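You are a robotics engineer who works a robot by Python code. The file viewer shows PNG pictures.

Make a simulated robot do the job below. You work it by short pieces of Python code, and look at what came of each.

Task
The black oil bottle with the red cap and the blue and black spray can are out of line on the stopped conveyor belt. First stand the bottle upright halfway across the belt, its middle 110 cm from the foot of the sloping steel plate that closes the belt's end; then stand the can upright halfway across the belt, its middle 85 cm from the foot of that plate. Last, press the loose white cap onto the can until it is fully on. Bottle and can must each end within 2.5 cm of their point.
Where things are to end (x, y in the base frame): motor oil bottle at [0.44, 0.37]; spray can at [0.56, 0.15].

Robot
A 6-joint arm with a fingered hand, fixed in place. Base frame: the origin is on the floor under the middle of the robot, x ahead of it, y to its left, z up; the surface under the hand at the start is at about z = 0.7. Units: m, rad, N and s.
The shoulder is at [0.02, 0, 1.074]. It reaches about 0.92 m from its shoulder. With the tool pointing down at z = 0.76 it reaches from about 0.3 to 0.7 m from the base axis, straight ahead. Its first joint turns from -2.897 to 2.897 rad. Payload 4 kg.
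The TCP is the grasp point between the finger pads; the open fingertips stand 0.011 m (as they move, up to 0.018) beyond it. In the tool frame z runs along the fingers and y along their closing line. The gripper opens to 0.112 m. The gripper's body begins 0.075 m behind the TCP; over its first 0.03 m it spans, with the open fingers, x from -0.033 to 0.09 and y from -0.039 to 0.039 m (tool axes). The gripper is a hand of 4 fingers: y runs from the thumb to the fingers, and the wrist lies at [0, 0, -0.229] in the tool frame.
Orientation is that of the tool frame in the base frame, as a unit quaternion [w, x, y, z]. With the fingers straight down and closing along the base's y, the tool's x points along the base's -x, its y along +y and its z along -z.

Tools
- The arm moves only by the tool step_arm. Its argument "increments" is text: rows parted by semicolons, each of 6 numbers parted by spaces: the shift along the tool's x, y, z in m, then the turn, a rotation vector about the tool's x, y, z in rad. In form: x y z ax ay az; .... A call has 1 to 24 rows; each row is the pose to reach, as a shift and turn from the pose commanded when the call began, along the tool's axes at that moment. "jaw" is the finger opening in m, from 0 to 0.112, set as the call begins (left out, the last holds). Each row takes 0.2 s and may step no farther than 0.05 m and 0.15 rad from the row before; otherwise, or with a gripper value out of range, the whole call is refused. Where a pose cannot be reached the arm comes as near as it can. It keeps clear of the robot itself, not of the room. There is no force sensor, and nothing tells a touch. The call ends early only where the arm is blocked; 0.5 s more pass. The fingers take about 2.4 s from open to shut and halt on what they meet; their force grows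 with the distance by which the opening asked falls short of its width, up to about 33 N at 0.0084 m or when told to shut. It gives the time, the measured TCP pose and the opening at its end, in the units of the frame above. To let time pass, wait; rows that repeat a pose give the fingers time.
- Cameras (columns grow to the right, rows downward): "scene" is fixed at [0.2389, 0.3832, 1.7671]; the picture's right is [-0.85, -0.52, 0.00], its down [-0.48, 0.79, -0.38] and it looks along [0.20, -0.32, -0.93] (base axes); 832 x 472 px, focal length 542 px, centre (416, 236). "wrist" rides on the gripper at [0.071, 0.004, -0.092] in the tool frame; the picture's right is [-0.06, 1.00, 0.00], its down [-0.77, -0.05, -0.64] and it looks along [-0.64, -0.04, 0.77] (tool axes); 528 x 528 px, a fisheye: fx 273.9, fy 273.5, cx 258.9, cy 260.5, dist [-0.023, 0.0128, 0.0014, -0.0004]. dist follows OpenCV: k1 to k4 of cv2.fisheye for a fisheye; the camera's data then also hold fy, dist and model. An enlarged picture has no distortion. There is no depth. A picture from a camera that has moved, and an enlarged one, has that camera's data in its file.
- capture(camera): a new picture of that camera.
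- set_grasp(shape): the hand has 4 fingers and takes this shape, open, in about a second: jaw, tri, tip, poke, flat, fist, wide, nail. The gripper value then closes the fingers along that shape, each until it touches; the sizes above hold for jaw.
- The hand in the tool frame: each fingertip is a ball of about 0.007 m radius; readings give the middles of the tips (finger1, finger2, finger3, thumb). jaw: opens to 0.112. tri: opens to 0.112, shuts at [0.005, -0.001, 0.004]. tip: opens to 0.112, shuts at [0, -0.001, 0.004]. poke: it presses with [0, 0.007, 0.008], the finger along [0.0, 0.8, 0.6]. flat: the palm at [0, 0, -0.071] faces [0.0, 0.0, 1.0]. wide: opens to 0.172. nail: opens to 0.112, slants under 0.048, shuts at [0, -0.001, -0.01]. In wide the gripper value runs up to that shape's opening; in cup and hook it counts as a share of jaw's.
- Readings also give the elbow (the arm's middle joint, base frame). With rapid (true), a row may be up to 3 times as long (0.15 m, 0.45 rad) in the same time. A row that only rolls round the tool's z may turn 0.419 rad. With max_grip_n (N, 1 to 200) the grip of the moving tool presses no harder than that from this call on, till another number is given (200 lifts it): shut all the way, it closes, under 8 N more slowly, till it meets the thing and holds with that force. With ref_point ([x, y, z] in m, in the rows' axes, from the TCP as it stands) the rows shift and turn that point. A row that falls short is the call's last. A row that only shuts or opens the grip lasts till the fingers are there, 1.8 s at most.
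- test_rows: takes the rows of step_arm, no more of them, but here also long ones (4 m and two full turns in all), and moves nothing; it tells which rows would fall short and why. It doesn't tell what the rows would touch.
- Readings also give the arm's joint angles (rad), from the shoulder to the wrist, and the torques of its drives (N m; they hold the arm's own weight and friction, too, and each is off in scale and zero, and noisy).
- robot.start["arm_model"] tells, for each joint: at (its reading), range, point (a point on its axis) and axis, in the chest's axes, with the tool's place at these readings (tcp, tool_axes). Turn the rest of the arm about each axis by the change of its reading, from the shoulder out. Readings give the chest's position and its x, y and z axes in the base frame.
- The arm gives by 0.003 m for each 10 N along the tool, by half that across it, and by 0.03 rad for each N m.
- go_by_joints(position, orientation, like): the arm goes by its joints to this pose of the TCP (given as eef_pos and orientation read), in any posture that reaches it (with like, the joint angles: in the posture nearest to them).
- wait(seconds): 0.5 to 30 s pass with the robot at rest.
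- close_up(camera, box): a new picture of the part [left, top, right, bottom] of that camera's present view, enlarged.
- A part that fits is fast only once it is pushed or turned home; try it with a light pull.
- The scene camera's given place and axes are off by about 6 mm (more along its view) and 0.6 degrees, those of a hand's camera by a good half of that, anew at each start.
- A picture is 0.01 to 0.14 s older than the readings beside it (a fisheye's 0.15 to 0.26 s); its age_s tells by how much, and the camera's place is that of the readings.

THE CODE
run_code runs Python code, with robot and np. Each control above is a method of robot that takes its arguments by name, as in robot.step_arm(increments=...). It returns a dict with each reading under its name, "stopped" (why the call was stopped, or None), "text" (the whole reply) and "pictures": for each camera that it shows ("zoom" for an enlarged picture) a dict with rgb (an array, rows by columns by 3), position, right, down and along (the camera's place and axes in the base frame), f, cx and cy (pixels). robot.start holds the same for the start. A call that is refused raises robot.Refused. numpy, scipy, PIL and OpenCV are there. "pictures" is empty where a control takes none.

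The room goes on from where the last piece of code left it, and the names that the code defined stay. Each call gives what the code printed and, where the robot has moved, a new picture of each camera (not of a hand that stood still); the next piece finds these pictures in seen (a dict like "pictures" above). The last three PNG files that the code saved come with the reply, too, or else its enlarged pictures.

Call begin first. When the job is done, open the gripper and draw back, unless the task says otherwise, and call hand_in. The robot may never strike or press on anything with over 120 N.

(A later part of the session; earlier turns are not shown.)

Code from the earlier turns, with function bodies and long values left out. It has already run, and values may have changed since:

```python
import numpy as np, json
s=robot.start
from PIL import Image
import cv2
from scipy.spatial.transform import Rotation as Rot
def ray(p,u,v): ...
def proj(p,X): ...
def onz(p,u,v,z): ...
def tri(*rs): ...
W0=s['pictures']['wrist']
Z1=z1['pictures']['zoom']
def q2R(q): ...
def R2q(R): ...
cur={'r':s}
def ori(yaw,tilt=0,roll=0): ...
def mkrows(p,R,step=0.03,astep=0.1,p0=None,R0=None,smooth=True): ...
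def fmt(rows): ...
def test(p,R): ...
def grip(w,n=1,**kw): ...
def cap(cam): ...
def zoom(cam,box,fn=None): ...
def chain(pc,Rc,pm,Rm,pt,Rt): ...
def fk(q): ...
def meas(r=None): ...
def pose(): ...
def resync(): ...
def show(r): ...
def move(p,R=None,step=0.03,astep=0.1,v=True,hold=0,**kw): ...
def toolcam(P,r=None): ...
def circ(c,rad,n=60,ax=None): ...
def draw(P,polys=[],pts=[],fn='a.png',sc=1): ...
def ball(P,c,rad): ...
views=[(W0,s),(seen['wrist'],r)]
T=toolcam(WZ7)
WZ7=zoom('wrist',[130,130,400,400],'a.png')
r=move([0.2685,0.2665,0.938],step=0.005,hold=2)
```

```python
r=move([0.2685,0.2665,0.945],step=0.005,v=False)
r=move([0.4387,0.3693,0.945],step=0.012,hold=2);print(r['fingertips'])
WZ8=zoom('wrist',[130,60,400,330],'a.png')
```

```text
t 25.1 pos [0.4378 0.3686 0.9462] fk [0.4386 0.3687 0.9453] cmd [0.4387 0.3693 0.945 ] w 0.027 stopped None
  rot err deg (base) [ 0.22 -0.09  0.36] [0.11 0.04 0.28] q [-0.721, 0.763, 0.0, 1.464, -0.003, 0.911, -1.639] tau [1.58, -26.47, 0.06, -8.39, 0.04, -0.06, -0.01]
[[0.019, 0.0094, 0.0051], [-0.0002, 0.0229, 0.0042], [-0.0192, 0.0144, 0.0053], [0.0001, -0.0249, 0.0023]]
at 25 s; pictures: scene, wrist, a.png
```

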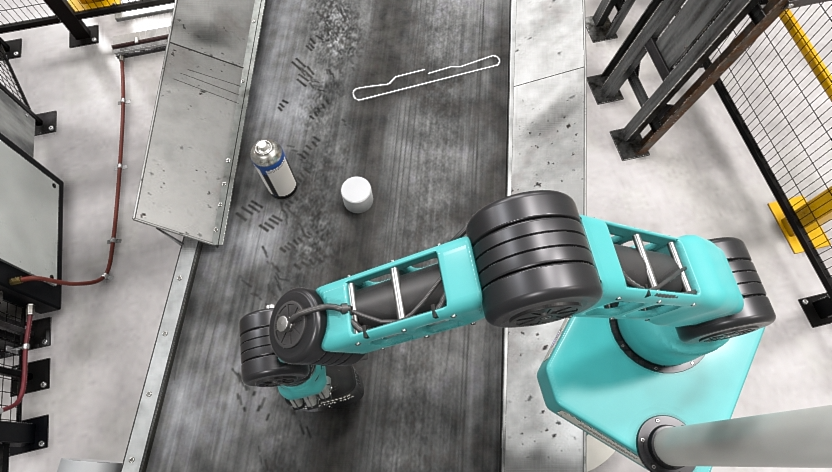

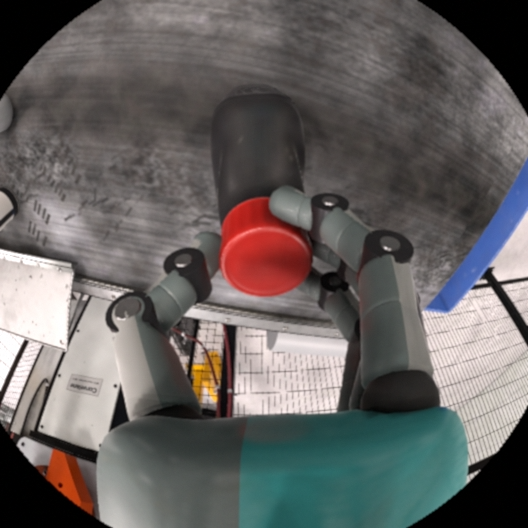

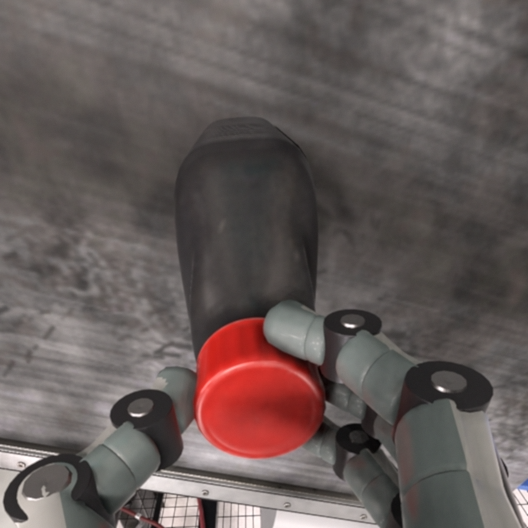

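```python
r=move([0.4387,0.3693,0.924],step=0.005)
r=move([0.4387,0.3693,0.919],step=0.002)
r=move([0.4387,0.3693,0.9165],step=0.002);print(r['fingertips'])
WZ8=zoom('wrist',[130,60,400,330],'a.png')
```

```text
t 26.5 pos [0.4395 0.3673 0.9238] fk [0.4404 0.3671 0.9233] cmd [0.4387 0.3693 0.924 ] w 0.027 stopped None
  rot err deg (base) [ 0.12 -0.02  0.25] [0.11 0.04 0.28] q [-0.717, 0.796, 0.0, 1.478, -0.002, 0.866, -1.642] tau [1.63, -26.7, 0.16, -8.25, 0.04, 0.01, -0.04]
t 27.4 pos [0.439  0.3691 0.9193] fk [0.4395 0.3678 0.919 ] cmd [0.4387 0.3693 0.919 ] w 0.027 stopped None
  rot err deg (base) [ 0.2  -0.11  0.31] [ 0.15 -0.06  0.28] q [-0.719, 0.801, 0.0, 1.484, -0.002, 0.853, -1.641] tau [1.79, -24.78, 0.21, -8.01, 0.05, 0.08, -0.04]
t 28.2 pos [0.4391 0.3692 0.9189] fk [0.4395 0.3681 0.919 ] cmd [0.4387 0.3693 0.9165] w 0.027 stopped None
  rot err deg (base) [ 0.27 -0.12  0.35] [ 0.15 -0.06  0.28] q [-0.719, 0.801, 0.0, 1.484, -0.003, 0.852, -1.641] tau [1.37, -22.34, 0.11, -5.58, 0.08, 0.24, -0.05]
[[0.0191, 0.0077, 0.0036], [0.0, 0.0218, 0.0034], [-0.0187, 0.0156, 0.0038], [0.0, -0.0254, 0.0015]]
at 28 s; pictures: scene, wrist, a.png
```

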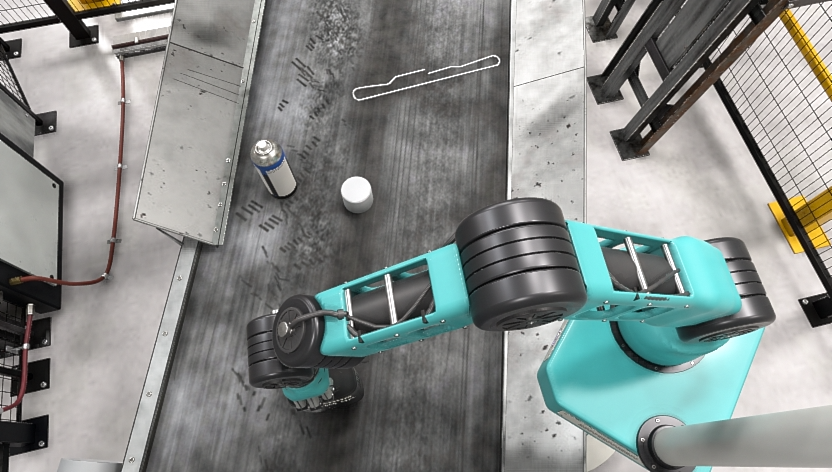

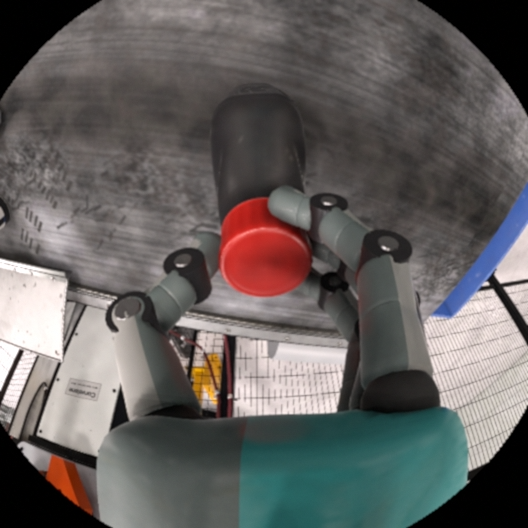

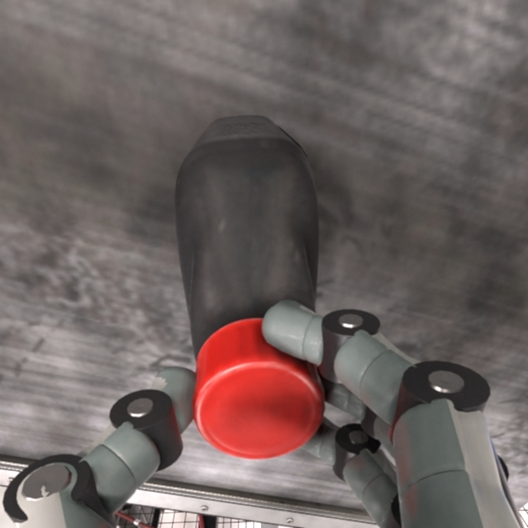

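```python
r=grip(0.08,n=8)
r=move([0.4387,0.3693,0.96],step=0.015)
views.append((cap('wrist'),r))
r=move([0.4387,0.3693,1.03],step=0.03)
views.append((cap('wrist'),r))
WZ9=zoom('wrist',[190,70,330,210],'a.png')
r=move([0.45,0.1,1.03],ori(10),jaw=0.112)
views.append((cap('wrist'),r))
```

```text
t 31.6 pos [0.4391 0.3678 0.9158] fk [0.4391 0.3689 0.916 ] cmd [0.4387 0.3693 0.9165] w 0.0801 stopped None
  rot err deg (base) [ 0.24 -0.15  0.42] [ 0.15 -0.06  0.28] q [-0.721, 0.806, 0.0, 1.485, -0.002, 0.846, -1.641] tau [1.68, -21.39, 0.13, -6.05, 0.1, 0.07, -0.07]
  tips [[0.0194, 0.0456, 0.0033], [0.0001, 0.0467, 0.0042], [-0.0189, 0.0469, 0.0034], [0.0001, -0.0489, 0.0031]]
t 32.6 pos [0.4401 0.3676 0.9608] fk [0.4407 0.3688 0.9609] cmd [0.4387 0.3693 0.96  ] w 0.0801 stopped None
  rot err deg (base) [ 0.27 -0.2   0.31] [ 0.15 -0.06  0.28] q [-0.719, 0.745, 0.0, 1.443, -0.002, 0.948, -1.641] tau [1.36, -20.28, 0.08, -6.58, 0.11, 0.12, -0.03]
t 33.6 pos [0.4399 0.3687 1.031 ] fk [0.4387 0.3684 1.0304] cmd [0.4387 0.3693 1.03  ] w 0.0801 stopped None
  rot err deg (base) [ 0.18 -0.12  0.32] [ 0.15 -0.06  0.28] q [-0.721, 0.665, 0.0, 1.354, -0.002, 1.119, -1.639] tau [1.87, -19.47, 0.14, -6.53, 0.12, 0.12, -0.09]
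t 35.8 pos [0.4515 0.0967 1.034 ] fk [0.4505 0.0976 1.0332] cmd [0.45 0.1  1.03] w 0.1116 stopped None
  rot err deg (base) [0.04 0.15 0.19] [-0.01  0.11  0.1 ] q [-0.222, 0.389, 0.0, 1.847, -0.002, 0.908, -1.525] tau [0.9, -14.36, 0.14, -6.5, 0.15, 0.16, -0.06]
at 36 s; pictures: scene, wrist, a.png
```

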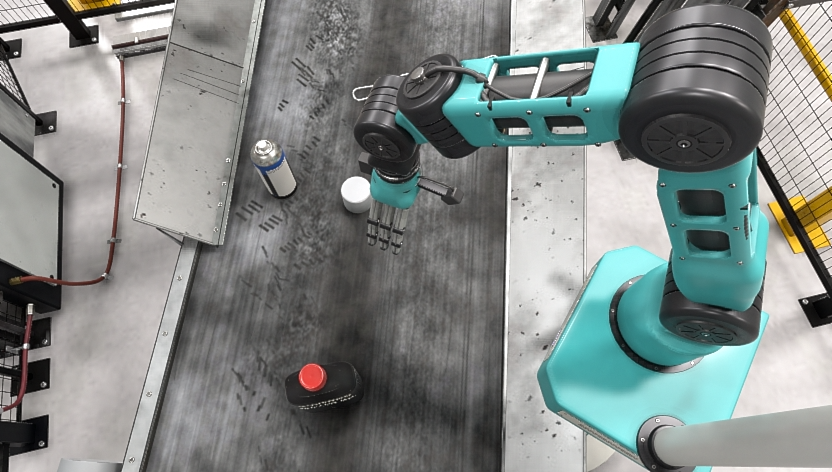

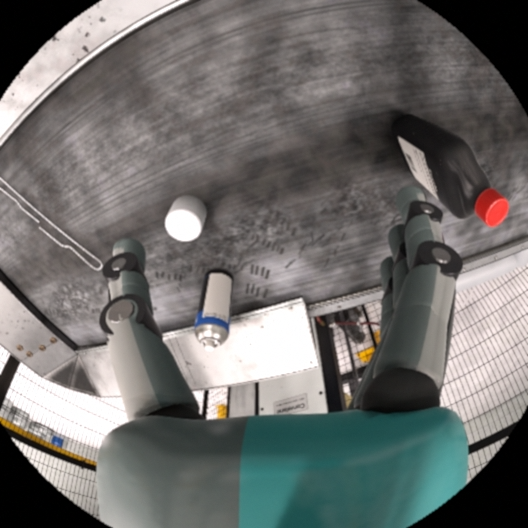

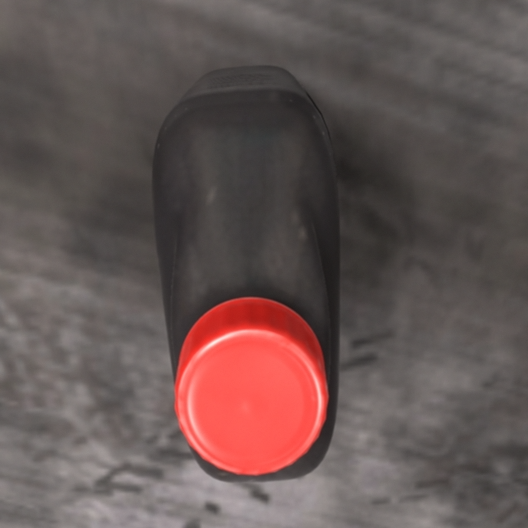

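```python
V=[]
def zoomat(X,half,fn=None,cam='wrist',P=None):
    P=P or cap(cam);u,v=proj(P,X);H,W=P['rgb'].shape[:2]
    u=np.clip(u,half,W-half);v=np.clip(v,half,H-half)
    return zoom(cam,[u-half,v-half,u+half,v+half],fn)
for p,R in [([0.58,0.15,0.98],ori(-35)),([0.60,0.04,0.96],ori(5)),([0.60,-0.10,0.96],ori(40)),([0.52,-0.03,0.88],ori(15,15)),([0.66,0.05,0.95],ori(5,20))]:
    r=move(p,R,hold=2)
    P=cap('wrist');views.append((P,r))
    V.append(dict(P=P,r=r,can=zoomat([0.78,0.065,0.81],70,P=P),cap=zoomat([0.62,0.003,0.74],45,P=P)))
Image.fromarray(np.vstack([np.hstack([v['can']['rgb'] for v in V[:3]]),np.hstack([v['can']['rgb'] for v in V[3:]]+[V[0]['P']['rgb']])])).save('a.png')
Image.fromarray(np.vstack([np.hstack([v['cap']['rgb'] for v in V[:3]]),np.hstack([v['cap']['rgb'] for v in V[3:]]+[V[3]['P']['rgb']])])).save('b.png')
```

```text
t 37.9 pos [0.5817 0.1481 0.9802] fk [0.5819 0.1483 0.9797] cmd [0.58 0.15 0.98] w 0.1116 stopped None
  rot err deg (base) [-0.3  -0.18  0.09] [-0.36 -0.01  0.2 ] q [-0.262, 0.78, 0.0, 1.302, 0.012, 1.058, -0.71] tau [1.72, -21.99, 0.15, -6.37, 0.08, -0.01, -0.1]
t 39.9 pos [0.602  0.0392 0.9606] fk [0.6014 0.0396 0.9607] cmd [0.6  0.04 0.96] w 0.1116 stopped None
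  rot err deg (base) [ 0.01 -0.1   0.4 ] [0.   0.   0.39] q [-0.068, 0.806, 0.0, 1.316, 0.0, 1.018, -1.597] tau [1.46, -21.53, 0.06, -6.69, 0.01, 0.14, -0.08]
t 42.0 pos [ 0.6018 -0.1006  0.9612] fk [ 0.6003 -0.102   0.9604] cmd [ 0.6  -0.1   0.96] w 0.1116 stopped None
  rot err deg (base) [ 0.05 -0.22 -0.19] [ 0.08 -0.22 -0.01] q [0.175, 0.822, 0.0, 1.283, -0.003, 1.033, -2.438] tau [1.78, -22.2, 0.18, -6.48, 0.21, 0.06, -0.09]
t 43.7 pos [ 0.5211 -0.0307  0.8799] fk [ 0.5223 -0.0311  0.8804] cmd [ 0.52 -0.03  0.88] w 0.1116 stopped None
  rot err deg (base) [-0.16 -0.19 -0.13] [-0.1  -0.08 -0.06] q [0.119, 0.684, 0.0, 1.977, -0.096, 0.232, -1.916] tau [1.98, -17.8, 0.13, -4.74, -0.16, -0.02, -0.08]
t 45.6 pos [0.6617 0.0486 0.9517] fk [0.6603 0.0495 0.9503] cmd [0.66 0.05 0.95] w 0.1116 stopped None
  rot err deg (base) [-0.01 -0.1   0.07] [-0.21 -0.18  0.2 ] q [-0.075, 0.791, 0.0, 1.438, -0.005, 0.562, -1.581] tau [1.72, -22.21, 0.12, -6.4, 0.1, -0.23, -0.04]
at 46 s; pictures: scene, wrist, a.png, b.png
```

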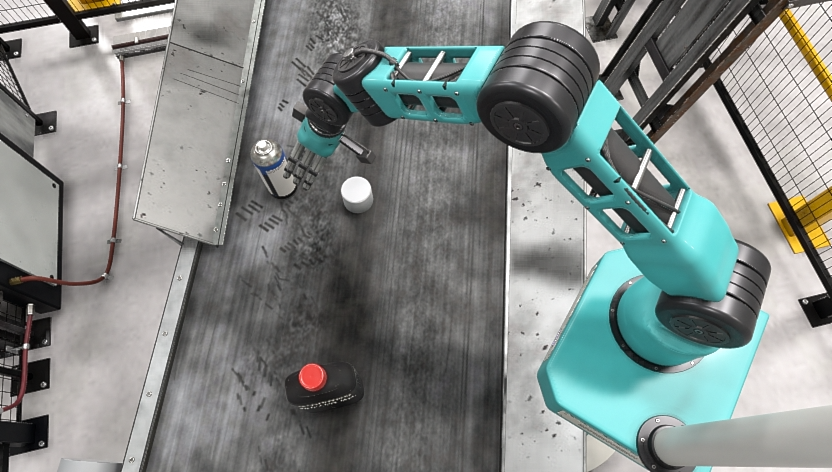

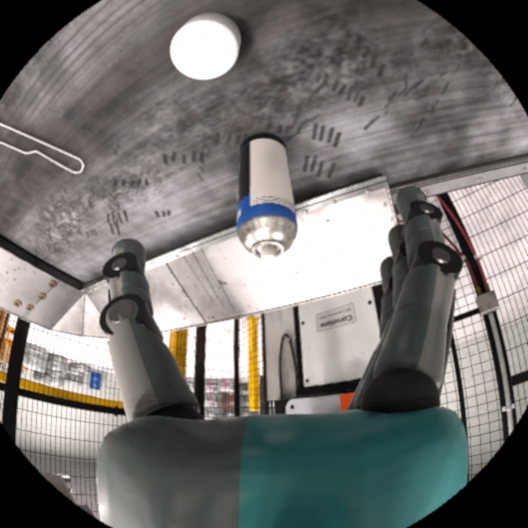

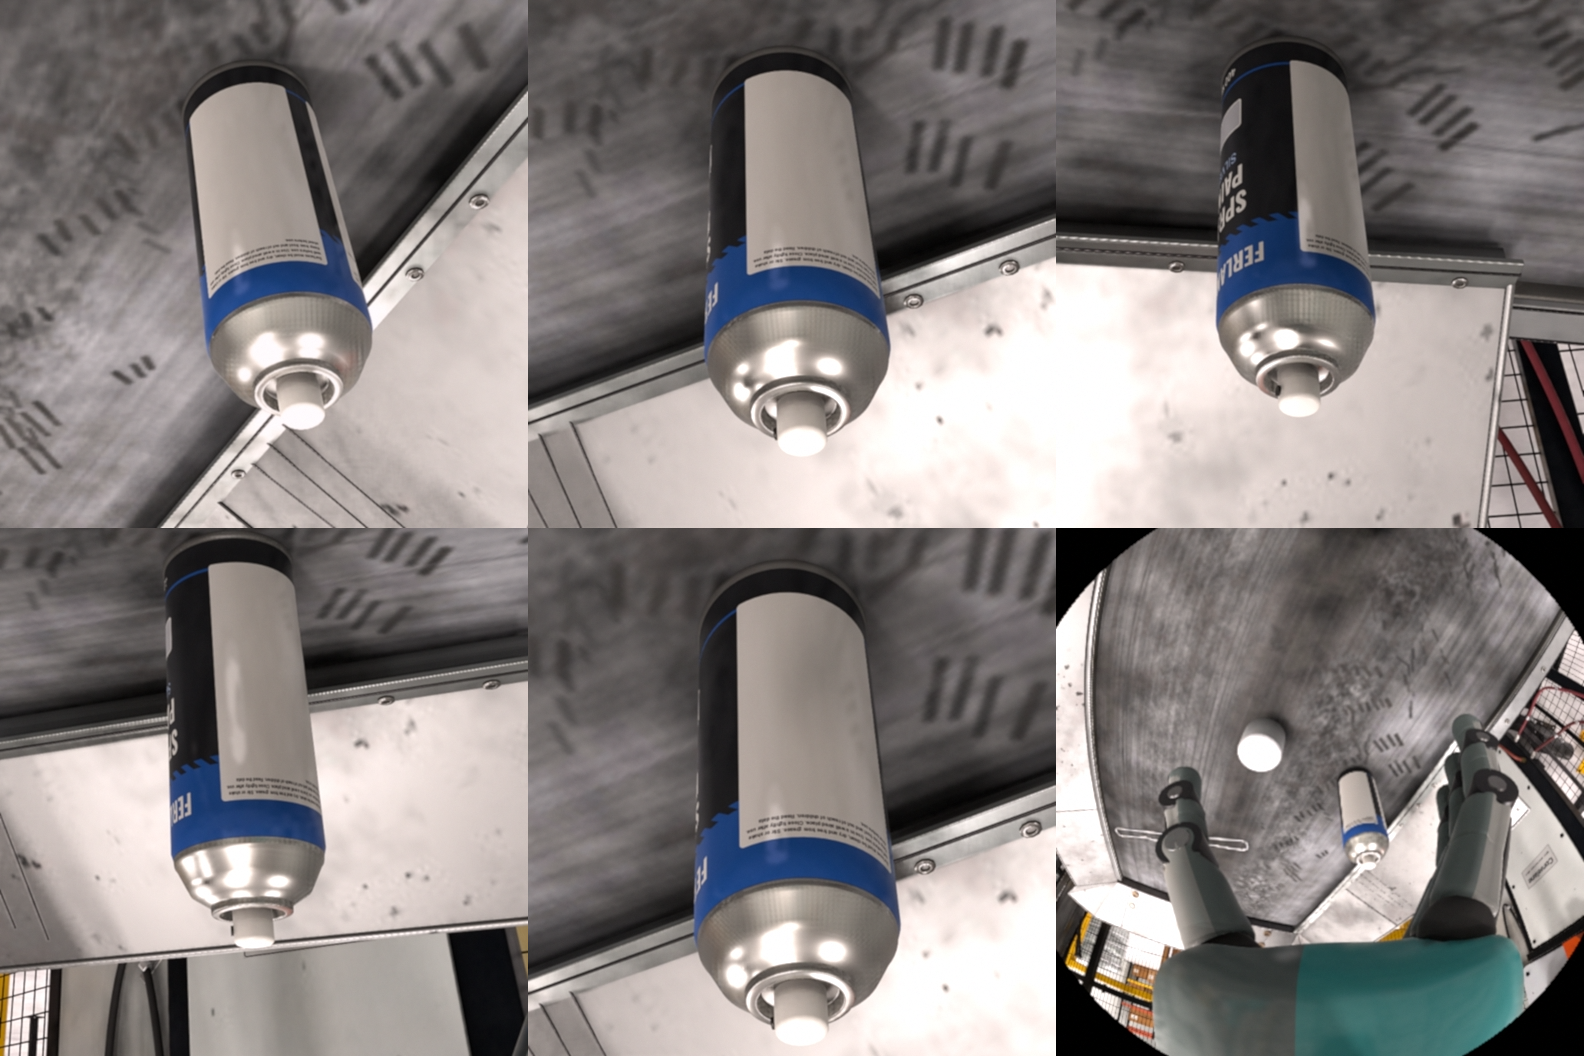

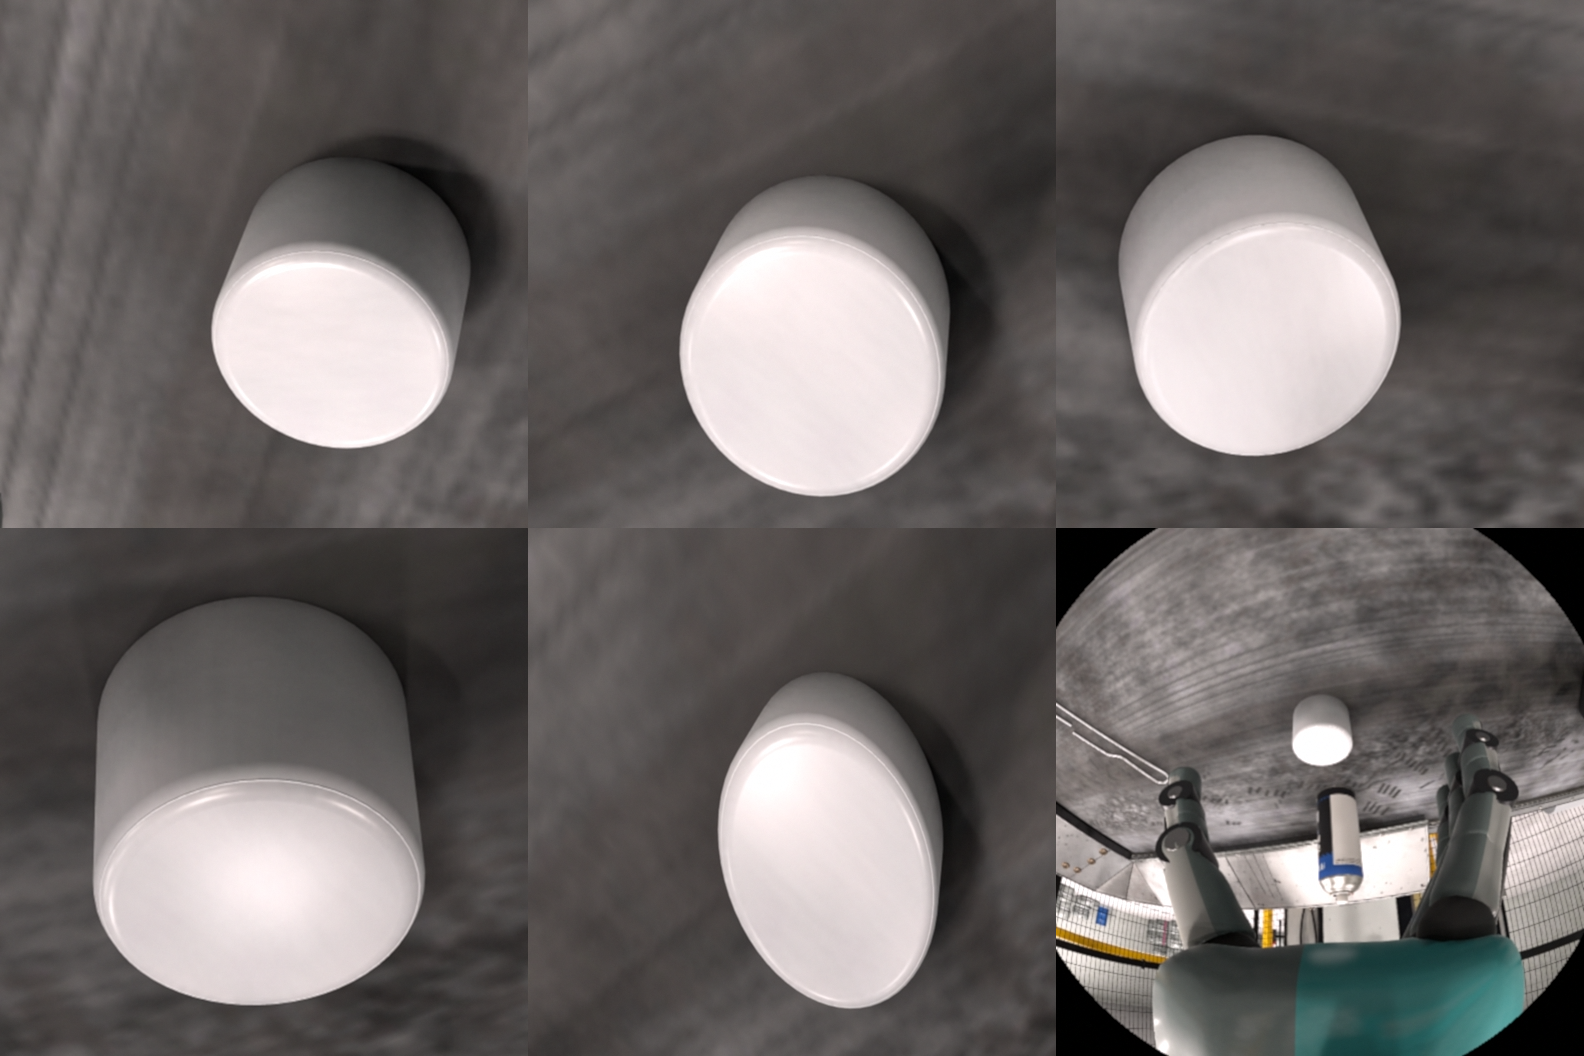

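```python
from scipy.optimize import least_squares
for P,r_ in views:
    pf,Rf=meas(r_);T=toolcam(P,r_)
    print(T['position'],Rf.inv().apply(P['position']-pf),T['along'],Rf.inv().apply(P['along']))
gx=np.arange(0.2,0.95,0.001);gy=np.arange(-0.35,0.6,0.001)
GX,GY=np.meshgrid(gx,gy)
def rect(P,z):
    X=np.stack([GX,GY,np.full_like(GX,z)],-1)
    uv=proj(P,X).astype(np.float32)
    g=cv2.cvtColor(P['rgb'],cv2.COLOR_RGB2GRAY)
    im=cv2.remap(g,uv[...,0],uv[...,1],cv2.INTER_CUBIC)
    H,W=g.shape
    m=(uv[...,0]>3)&(uv[...,0]<W-4)&(uv[...,1]>3)&(uv[...,1]<H-4)
    if P.get('model')=='fisheye':
        u,v=uv[...,0],uv[...,1]
        m&=(np.hypot(u-259,v-260)<285)&(v<400)&~((u<205)&(u>90)&(v>230))&~((u>345)&(u<475)&(v>178))
        m&=np.linalg.norm(X-P['position'],axis=-1)<0.62
    n=GX*0.883+GY*0.47; m&=(n>0.26)&(n<0.80)
    return im,m
ims=[rect(P,0.705) for P,_ in views]
Image.fromarray(np.vstack([np.hstack([(i*m)[::2,::2] for i,m in ims[:5]]),np.hstack([(i*m)[::2,::2] for i,m in ims[5:10]])])).save('a.png')
```

```text
[ 0.0704  0.0061 -0.0923] [ 0.0716  0.005  -0.0935] [-0.6417 -0.0432  0.7657] [-0.642  -0.0413  0.7656]
[ 0.0696  0.0047 -0.093 ] [ 0.0703  0.0051 -0.0942] [-0.6427 -0.0415  0.765 ] [-0.6406 -0.0422  0.7667]
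[ 0.0702  0.0065 -0.0928] [ 0.0712  0.0061 -0.0929] [-0.6418 -0.0414  0.7656] [-0.6393 -0.0416  0.7677]
[ 0.0709  0.0049 -0.0921] [ 0.0698  0.0043 -0.0928] [-0.6406 -0.041   0.7667] [-0.6397 -0.0411  0.7675]
[ 0.071   0.0062 -0.0928] [ 0.0702  0.0054 -0.0935] [-0.6412 -0.0402  0.7663] [-0.6414 -0.042   0.766 ]
[ 0.0724  0.0057 -0.092 ] [ 0.0723  0.0055 -0.0926] [-0.6417 -0.0394  0.7659] [-0.6404 -0.0402  0.7669]
[ 0.0716  0.0062 -0.0928] [ 0.071   0.0057 -0.0929] [-0.6401 -0.0412  0.7672] [-0.6388 -0.0413  0.7683]
[ 0.0714  0.0061 -0.0928] [ 0.0694  0.006  -0.0935] [-0.6394 -0.0425  0.7678] [-0.6397 -0.0402  0.7677]
[ 0.0708  0.0064 -0.0936] [ 0.0717  0.0069 -0.0935] [-0.6396 -0.0402  0.7676] [-0.6384 -0.0384  0.7688]
[ 0.0718  0.0072 -0.0921] [ 0.0703  0.0062 -0.0929] [-0.6408 -0.0415  0.7667] [-0.6418 -0.0415  0.7658]
at 46 s; pictures: a.png
```

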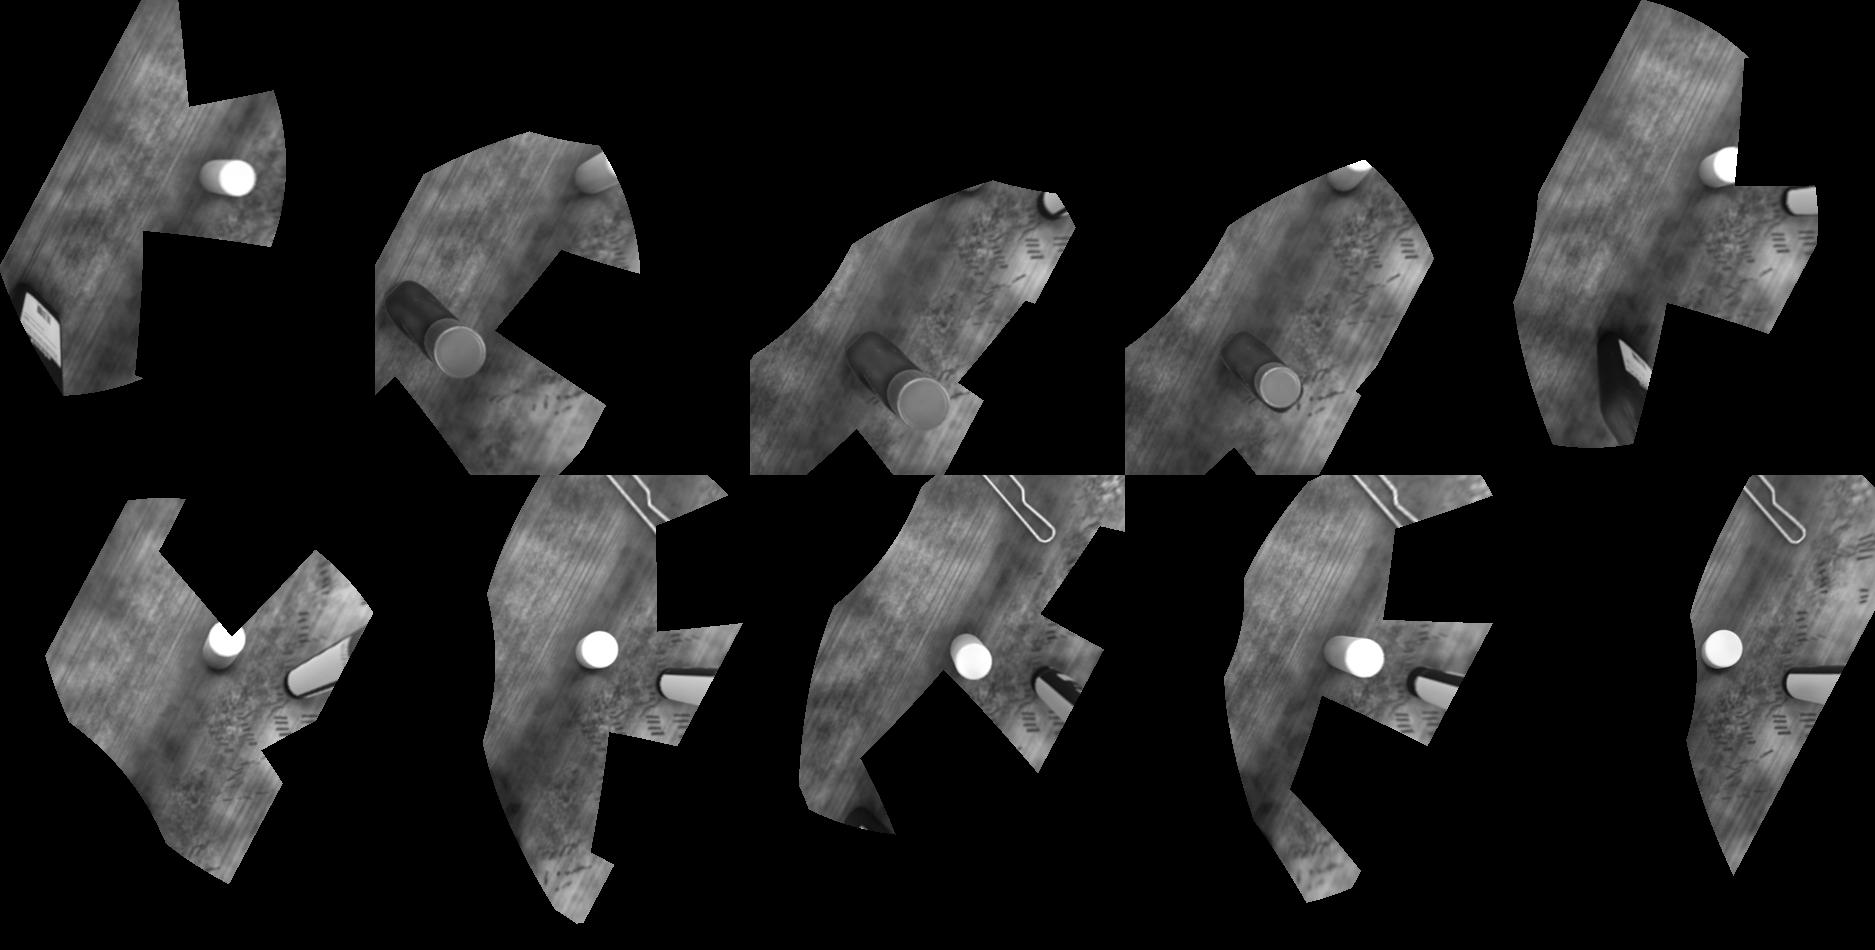

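```python
SC=cap('scene')
allP=[P for P,_ in views]+[SC]
def hp(im):
    f=im.astype(np.float32);return cv2.GaussianBlur(f,(0,0),1.5)-cv2.GaussianBlur(f,(0,0),8)
def matches(allP,z,sr=18):
    R_=[rect(P,z) for P in allP];H=[hp(i) for i,m in R_];h=22
    M=[cv2.erode((m&(i<215)).astype(np.uint8),np.ones((2*h+9,2*h+9),np.uint8))>0 for i,m in R_]
    out=[]
    for a in range(len(allP)):
        for b in range(a+1,len(allP)):
            for y in range(50,len(gy)-50,30):
                for x in range(50,len(gx)-50,30):
                    if not(M[a][y,x] and M[b][y,x]):continue
                    t=H[a][y-h:y+h+1,x-h:x+h+1];w=H[b][y-h-sr:y+h+sr+1,x-h-sr:x+h+sr+1]
                    c=cv2.matchTemplate(w,t,cv2.TM_CCOEFF_NORMED);_,mx,_,(j,i)=cv2.minMaxLoc(c)
                    if mx<0.8 or i in(0,2*sr) or j in(0,2*sr):continue
                    dx=.5*(c[i,j-1]-c[i,j+1])/(c[i,j-1]-2*mx+c[i,j+1]);dy=.5*(c[i-1,j]-c[i+1,j])/(c[i-1,j]-2*mx+c[i+1,j])
                    Xa=np.array([gx[x],gy[y],z]);Xb=Xa+0.001*np.array([j-sr+dx,i-sr+dy,0])
                    out.append((a,b,camdir(allP[a],Xa),camdir(allP[b],Xb)))
    return out
def camR(P):
    U,_,Vt=np.linalg.svd(np.array([P['right'],P['down'],P['along']]).T);return U@Vt
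def camdir(P,X):
    d=camR(P).T@(X-P['position']);return d/np.linalg.norm(d)
MM=matches(allP,0.705);print(len(MM))
ia=np.array([m[0] for m in MM]);ib=np.array([m[1] for m in MM]);da=np.array([m[2] for m in MM]);db=np.array([m[3] for m in MM])
nW=len(views)
def corr(P,c,e=np.zeros(6)):
    R=camR(P);Q=dict(P);Q['position']=P['position']+R@(c[:3]+e[:3]);R2=R@Rot.from_rotvec(c[3:]+e[3:]).as_matrix()
    Q['right'],Q['down'],Q['along']=R2.T;return Q
def res(x):
    cw,cs,z=x[:6],x[6:12],x[12];E=x[13:].reshape(-1,6)
    Q=[corr(allP[i],cw,E[i]) for i in range(nW)]+[corr(SC,cs)]
    O=np.array([q['position'] for q in Q]);RR=np.array([camR(q) for q in Q])
    def hit(i,d):
        D=np.einsum('nij,nj->ni',RR[i],d);return (O[i]+D*((z-O[i][:,2])/D[:,2])[:,None])[:,:2]
    e=(hit(ia,da)-hit(ib,db)).ravel()/0.001
    e=np.sign(e)*np.sqrt(np.log1p(e**2))
    return np.r_[e,cw[:3]/0.004,cw[3:]/0.006,cs[:3]/0.008,cs[3:]/0.01,(E[:,:3]/0.0006).ravel(),(E[:,3:]/0.0015).ravel()]
x0=np.zeros(13+6*nW);x0[12]=0.705
sol=least_squares(res,x0,x_scale=0.001)
x=sol.x;print('wrist',x[:6],'scene',x[6:12],'z',x[12]);print(np.median(np.abs(sol.fun[:2*len(MM)])));print(x[13:].reshape(-1,6))
print(np.sqrt(np.diag(np.linalg.inv(sol.jac.T@sol.jac)))[:13])
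```

```text
3784
wrist [-0.0029 -0.0006  0.0024 -0.0046  0.0036  0.0026] scene [ 0.0023 -0.0014 -0.0045  0.0065 -0.0107 -0.0013] z 0.700942576361881
0.1726303453421522
[[-0.0001  0.0004  0.0004  0.0003 -0.0004  0.0024]
 [-0.0003  0.0013 -0.0035  0.0013 -0.0005  0.0023]
 [-0.0008 -0.0019  0.0025  0.0018 -0.0007  0.0028]
 [-0.0001 -0.0014  0.0016  0.001  -0.0005  0.0026]
 [ 0.0058 -0.0006  0.0006 -0.0042  0.0111 -0.0131]
 [-0.0014  0.0006 -0.0006  0.0034 -0.0009  0.0014]
 [ 0.0008  0.0003 -0.0004 -0.0031 -0.0086  0.0053]
 [-0.0006  0.0001 -0.0001 -0.0017 -0.0006  0.0026]
 [-0.0024  0.0012  0.0003 -0.0001  0.003  -0.007 ]
 [-0.0009  0.0001 -0.0008  0.001  -0.0016  0.001 ]]
[0.0005 0.0011 0.0012 0.0006 0.0009 0.0009 0.0011 0.0012 0.0017 0.0009
 0.0009 0.0011 0.0017]
at 46 s; pictures: none, as the robot has not moved
```

```python
def still(t=0.6):
    r=robot.wait(seconds=t);cur['r']=r;return r
Pa=cap('wrist');r=still(1.0);Pb=cap('wrist')
print(Pa['position'],Pb['position'],Pa['along'],Pb['along'],V[-1]['P']['position'])
for A,B in((Pa,Pb),(V[-1]['P'],Pb)):
    print(cv2.phaseCorrelate(hp(cv2.cvtColor(A['rgb'],cv2.COLOR_RGB2GRAY))[30:200,150:380].astype(np.float64),hp(cv2.cvtColor(B['rgb'],cv2.COLOR_RGB2GRAY))[30:200,150:380].astype(np.float64)))
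r=move([0.60,0.04,0.96],ori(5),hold=0)
Pa=cap('wrist');r=still(1.0);Pb=cap('wrist');show(r)
print(Pa['position'],Pb['position'],Pa['along'],Pb['along'],V[1]['P']['position'],V[1]['P']['along'])
for A,B in((Pa,Pb),(V[1]['P'],Pb)):
    print(cv2.phaseCorrelate(hp(cv2.cvtColor(A['rgb'],cv2.COLOR_RGB2GRAY))[30:200,150:380].astype(np.float64),hp(cv2.cvtColor(B['rgb'],cv2.COLOR_RGB2GRAY))[30:200,150:380].astype(np.float64)))
```

```text
[0.5623 0.047  1.0134] [0.5622 0.0468 1.0135] [ 0.8661  0.0351 -0.4987] [ 0.8662  0.0353 -0.4984] [0.5623 0.047  1.0134]
((-0.45259714217131375, -0.5369843668766947), 0.9077444240216362)
((-0.45806890915889653, -0.5397354690098695), 0.9071704227478011)
t 47.8 pos [0.6007 0.0404 0.9628] fk [0.6008 0.0407 0.9607] cmd [0.6  0.04 0.96] w 0.1116 stopped None
  rot err deg (base) [ 0.01 -0.04  0.23] [ 0.12 -0.11  0.16] q [-0.07, 0.805, 0.0, 1.318, 0.0, 1.018, -1.592] tau [1.32, -21.56, 0.09, -6.7, 0.19, 0.17, -0.08]
t 48.8 pos [0.601  0.0405 0.9626] fk [0.6015 0.0408 0.9612] cmd [0.6  0.04 0.96] w 0.1116 stopped None
  rot err deg (base) [ 0.02 -0.15  0.23] [ 0.12 -0.11  0.16] q [-0.07, 0.805, 0.0, 1.316, 0.0, 1.018, -1.592] tau [1.62, -22.01, 0.14, -6.47, 0.06, 0.07, -0.05]
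[0.5297 0.04   1.0547] [0.53   0.0401 1.0545] [ 0.6426  0.017  -0.766 ] [ 0.6428  0.0169 -0.7659] [0.5301 0.0386 1.0534] [ 0.6411  0.0191 -0.7672]
((0.6930565093430658, 5.03660784534965), 1.0234787312157347)
((-1.0611469812536853, 0.05418858065364418), 0.8821997000892068)
at 49 s; pictures: scene, wrist
```

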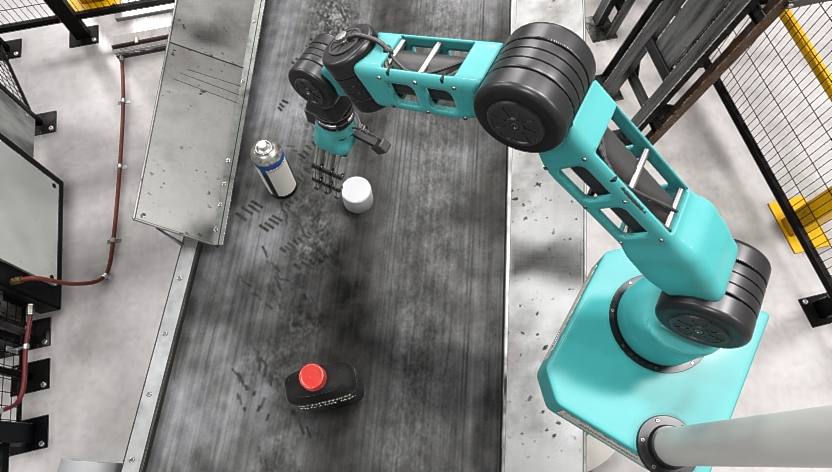

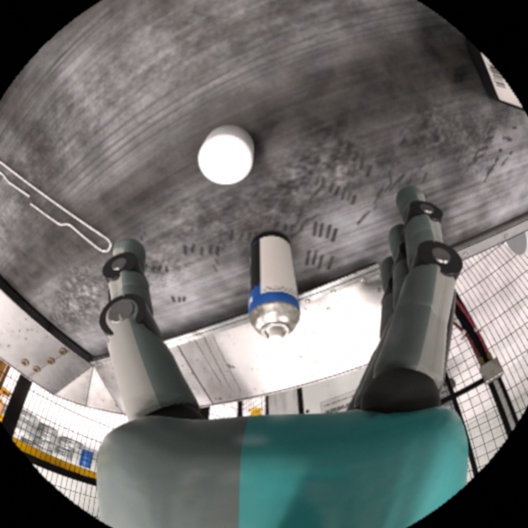

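```python
V=[];views=[(W0,s)]
for p,R in [([0.60,0.04,0.96],ori(5)),([0.60,-0.10,0.96],ori(40)),([0.50,-0.08,0.90],ori(70)),([0.52,-0.03,0.88],ori(15,15)),([0.52,0.10,0.90],ori(-20)),([0.58,0.15,0.98],ori(-35)),([0.58,0.15,0.96],ori(-100)),([0.58,0.08,0.96],ori(-160)),([0.58,0.08,0.98],ori(-60)),([0.66,0.05,0.95],ori(5,20))]:
    r=move(p,R,v=False,astep=0.14);r=still(0.8);show(r)
    P=cap('wrist');views.append((P,r))
    V.append(dict(P=P,r=r,can=zoomat([0.78,0.065,0.81],70,P=P),cap=zoomat([0.62,0.003,0.74],45,P=P)))
allP=[P for P,_ in views]+[SC];nW=len(views)
MM=matches(allP,0.701);print(len(MM))
ia=np.array([m[0] for m in MM]);ib=np.array([m[1] for m in MM]);da=np.array([m[2] for m in MM]);db=np.array([m[3] for m in MM])
x0=np.zeros(13+6*nW);x0[12]=0.701
sol=least_squares(res,x0,x_scale=0.001)
x=sol.x;print('wrist',x[:6],'scene',x[6:12],'z',x[12]);print(np.median(np.abs(sol.fun[:2*len(MM)])));print(x[13:].reshape(-1,6))
print(np.sqrt(np.diag(np.linalg.inv(sol.jac.T@sol.jac)))[:13])
Image.fromarray(V[3]['can']['rgb']).save('a.png')
```

```text
t 49.9 pos [0.601  0.0405 0.9626] fk [0.6015 0.0408 0.9612] cmd [0.6  0.04 0.96] w 0.1116 stopped None
  rot err deg (base) [ 0.02 -0.15  0.23] [ 0.12 -0.11  0.16] q [-0.07, 0.805, 0.0, 1.316, 0.0, 1.018, -1.592] tau [1.66, -21.87, 0.11, -6.44, 0.09, 0.05, -0.05]
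t 52.2 pos [ 0.6029 -0.0977  0.9612] fk [ 0.602  -0.0983  0.96  ] cmd [ 0.6  -0.1   0.96] w 0.1116 stopped None
  rot err deg (base) [ 0.12 -0.18 -0.03] [ 0.19 -0.18 -0.01] q [0.169, 0.826, 0.0, 1.276, -0.005, 1.037, -2.433] tau [1.57, -22.3, 0.09, -6.49, 0.1, 0.08, -0.05]
t 54.2 pos [ 0.5018 -0.0813  0.9016] fk [ 0.502  -0.0818  0.9008] cmd [ 0.5  -0.08  0.9 ] w 0.1116 stopped None
  rot err deg (base) [-0.01 -0.1   0.08] [-0.03 -0.16 -0.04] q [0.168, 0.695, 0.0, 1.801, 0.0, 0.644, -2.962] tau [1.65, -18.81, 0.13, -5.16, 0.12, 0.09, -0.05]
t 56.9 pos [ 0.5216 -0.0318  0.8814] fk [ 0.5217 -0.032   0.8802] cmd [ 0.52 -0.03  0.88] w 0.1116 stopped None
  rot err deg (base) [ 0.04 -0.24 -0.08] [ 0.14 -0.28  0.08] q [0.124, 0.684, 0.0, 1.979, -0.101, 0.23, -1.92] tau [1.63, -18.02, 0.15, -4.6, -0.04, -0.11, -0.06]
t 59.2 pos [0.521  0.0992 0.9002] fk [0.5203 0.0994 0.9001] cmd [0.52 0.1  0.9 ] w 0.1116 stopped None
  rot err deg (base) [-0.06 -0.11  0.11] [-0.02 -0.11  0.08] q [-0.197, 0.735, 0.0, 1.712, 0.002, 0.693, -1.028] tau [1.58, -19.87, 0.12, -5.4, 0.11, 0.05, -0.07]
t 61.2 pos [0.5803 0.1462 0.9822] fk [0.5805 0.1463 0.9806] cmd [0.58 0.15 0.98] w 0.1116 stopped None
  rot err deg (base) [-0.14 -0.02  0.39] [-0.14 -0.07  0.34] q [-0.257, 0.775, 0.0, 1.309, 0.005, 1.058, -0.714] tau [1.74, -21.75, 0.14, -6.52, 0.09, 0.05, -0.06]
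t 64.2 pos [0.5793 0.1489 0.9612] fk [0.58   0.1496 0.96  ] cmd [0.58 0.15 0.96] w 0.1116 stopped None
  rot err deg (base) [-0.07 -0.06  0.29] [-0.09 -0.07  0.18] q [-0.262, 0.799, 0.0, 1.333, 0.003, 1.009, 0.429] tau [1.63, -21.84, 0.06, -6.58, 0.1, 0.06, -0.07]
t 67.1 pos [0.5806 0.078  0.9622] fk [0.5815 0.0785 0.9615] cmd [0.58 0.08 0.96] w 0.1116 stopped None
  rot err deg (base) [-0.07 -0.16  0.07] [-0.11 -0.02  0.15] q [-0.14, 0.764, 0.0, 1.401, 0.003, 0.974, 1.358] tau [1.63, -21.17, 0.2, -6.43, 0.1, 0.05, -0.06]
t 70.8 pos [0.5798 0.081  0.9799] fk [0.5808 0.0796 0.9792] cmd [0.58 0.08 0.98] w 0.1116 stopped None
  rot err deg (base) [ 0.02 -0.09  0.08] [ 0.1  -0.06  0.1 ] q [-0.141, 0.742, 0.0, 1.382, 0.0, 1.016, -0.384] tau [1.64, -20.92, 0.12, -6.51, 0.1, 0.04, -0.03]
t 73.8 pos [0.6614 0.0487 0.9499] fk [0.6607 0.0493 0.9493] cmd [0.66 0.05 0.95] w 0.1116 stopped None
  rot err deg (base) [0.08 0.03 0.25] [ 0.12 -0.05  0.26] q [-0.073, 0.794, 0.0, 1.435, -0.009, 0.564, -1.583] tau [1.58, -21.81, 0.13, -6.53, 0.09, -0.18, -0.04]
5326
wrist [-0.0027 -0.0006  0.002  -0.0039  0.0001  0.0066] scene [ 0.0005 -0.0013 -0.0042  0.0062 -0.0091  0.0011] z 0.7011187849463697
0.17366807652744598
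[[ 0.0008  0.0001  0.0007 -0.0003  0.0014  0.0007]
 [-0.0002 -0.0001  0.0001 -0.001  -0.0003  0.    ]
 [ 0.0001 -0.0004  0.0001 -0.0006 -0.0023  0.0006]
 [-0.0005  0.0002  0.0005 -0.0002  0.0009 -0.0008]
 [ 0.0003 -0.0001  0.0006 -0.0002  0.0004 -0.0002]
 [-0.0005 -0.0007  0.0002  0.0008  0.0009 -0.0019]
 [-0.0005 -0.0006  0.0002  0.0004  0.0008 -0.0003]
 [ 0.0003  0.0004  0.0003 -0.0002  0.0014 -0.0002]
 [ 0.0004  0.0007 -0.0011  0.0005 -0.0021 -0.0001]
 [-0.     -0.0002 -0.0007  0.0004 -0.0007  0.0021]
 [-0.0001  0.0007 -0.0008  0.0002 -0.0004  0.0004]]
[0.0003 0.0011 0.0012 0.0005 0.0013 0.0014 0.0013 0.0012 0.002  0.0008
 0.0011 0.0017 0.0018]
at 74 s; pictures: scene, wrist, a.png
```

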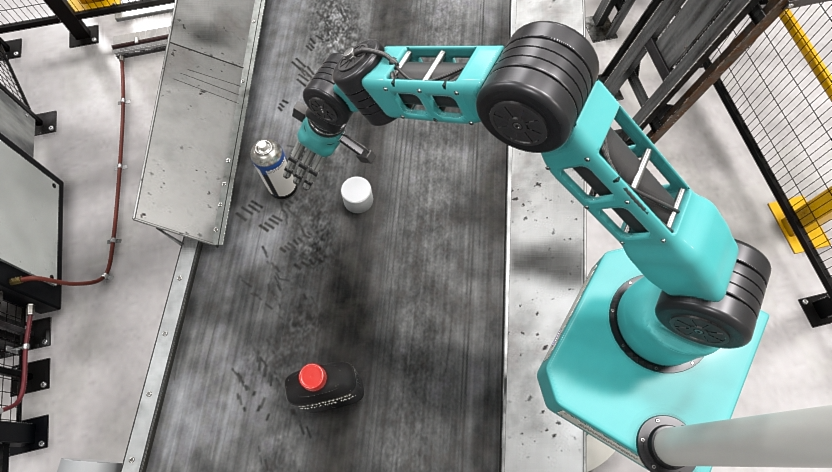

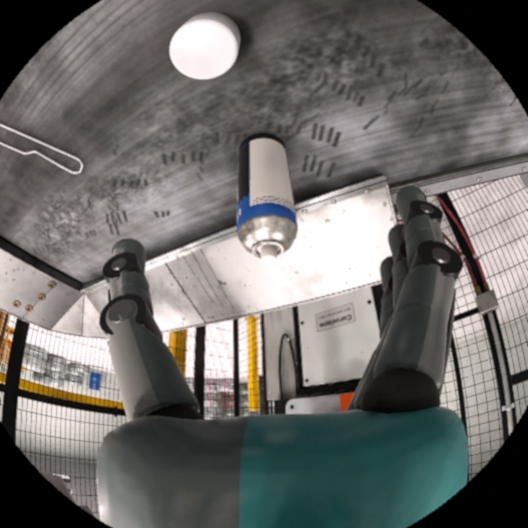

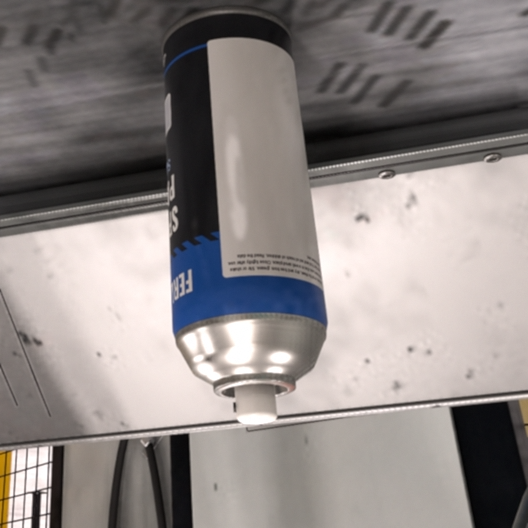

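```python
CW,CS,ZB=x[:6].copy(),x[6:12].copy(),x[12];EV=x[13:].reshape(-1,6)[1:]
def W(P): return corr(P,CW)
def S(P): return corr(P,CS)
from scipy.ndimage import map_coordinates
from scipy.spatial import ConvexHull
def hull(P,polys,n=120):
    uv=np.vstack([proj(P,X) for X in polys]);h=uv[ConvexHull(uv).vertices];h=np.vstack([h,h[:1]])
    L=np.r_[0,np.cumsum(np.linalg.norm(np.diff(h,axis=0),axis=1))];t=np.linspace(0,L[-1],n,endpoint=False)
    pts=np.c_[np.interp(t,L,h[:,0]),np.interp(t,L,h[:,1])]
    tg=np.roll(pts,-1,0)-np.roll(pts,1,0);tg/=np.linalg.norm(tg,axis=1)[:,None]
    return pts,np.c_[tg[:,1],-tg[:,0]],h
def sdist(h,pts):
    e=np.diff(h,axis=0);ln=np.linalg.norm(e,axis=1);k=ln>1e-9;nn=np.c_[e[k,1],-e[k,0]]/ln[k,None]
    return np.max(np.einsum('pij,ij->pi',pts[:,None,:]-h[:-1][k][None],nn),axis=1)
def edges(P,pts,nr,sr,sign=0):
    im=cv2.GaussianBlur(P['rgb'].astype(np.float32),(0,0),1.0);im=np.sqrt(im)*16
    t=np.arange(-sr,sr+.01,.5);Q=pts[:,None,:]+nr[:,None,:]*t[None,:,None]
    v=np.stack([map_coordinates(im[...,c],[Q[...,1],Q[...,0]],order=1,mode='nearest') for c in range(3)],-1)
    g=np.gradient(v,axis=1)
    g=np.linalg.norm(g,axis=-1) if sign==0 else np.maximum(0,-sign*g.sum(-1)/1.7)
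    i=g.argmax(1);ok=(g.max(1)>1.5)&(i>0)&(i<len(t)-1)
    H,W_=im.shape[:2];ok&=(pts[:,0]>sr)&(pts[:,0]<W_-sr)&(pts[:,1]>sr)&(pts[:,1]<H-sr)
    return (pts+nr*t[i][:,None])[ok]
def fitmodel(Ps,model,p0,srs=(20,10,5,3),sign=0,keep=None,prior=None):
    p=np.array(p0,float)
    for sr in srs:
        E=[]
        for P in Ps:
            pts,nr,h=hull(P,model(p));e=edges(P,pts,nr,sr,sign)
            if keep: e=e[keep(P,e)]
            E.append(e)
        def f(p):
            rr=np.concatenate([sdist(hull(P,model(p))[2],e) for P,e in zip(Ps,E) if len(e)])
            return rr if prior is None else np.r_[rr,prior(p)]
        so=least_squares(f,p,loss='soft_l1',f_scale=1.0,x_scale=0.001,diff_step=None);p=so.x
    print('fit',p,'med px',np.median(np.abs(so.fun)),len(so.fun));return p
def capmodel(p):
    cx,cy,r_,zt,rt=p
    return [circ([cx,cy,ZB],r_),circ([cx,cy,zt-0.003],rt),circ([cx,cy,zt-0.0009],rt-0.0009),circ([cx,cy,zt],rt-0.003)]
idx=[0,1,2,3,4,6,7,8,9]
Ps=[corr(V[i]['cap'],CW,EV[i]) for i in idx]
pc=fitmodel(Ps,capmodel,[0.628,0.003,0.028,0.752,0.028],srs=(40,20,10,5),sign=1)
def tile(Ps,polys,fn,cols=3):
    L=[]
    for P in Ps:
        draw(P,polys,fn='tmp.jpg');L.append(np.array(Image.open('tmp.jpg').resize((528,528)) if P['rgb'].shape[0]==P['rgb'].shape[1] else Image.open('tmp.jpg').crop((152,0,680,528))))
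    while len(L)%cols:L.append(L[0]*0)
    Image.fromarray(np.vstack([np.hstack(L[i:i+cols]) for i in range(0,len(L),cols)])).save(fn)
tile(Ps,capmodel(pc)[:2],'a.png')
Pc=[corr(V[i]['can'],CW,EV[i]) for i in [0,1,2,3,5,9]]
print(tri(ray(Pc[3],256,417),ray(S(Z1),227,95)))
tile(Pc,[circ([0.788,0.064,z],0.029) for z in(ZB,0.835)]+[circ([0.788,0.064,0.875],0.007)],'b.png')
```

```text
fit [0.6361 0.0016 0.0321 0.7526 0.0321] med px 1.0373616268233152 1074
(array([0.7948, 0.0624, 0.8784]), [np.float64(0.00028584001284267244), np.float64(0.00028584001284258527)])
at 74 s; pictures: a.png, b.png
```

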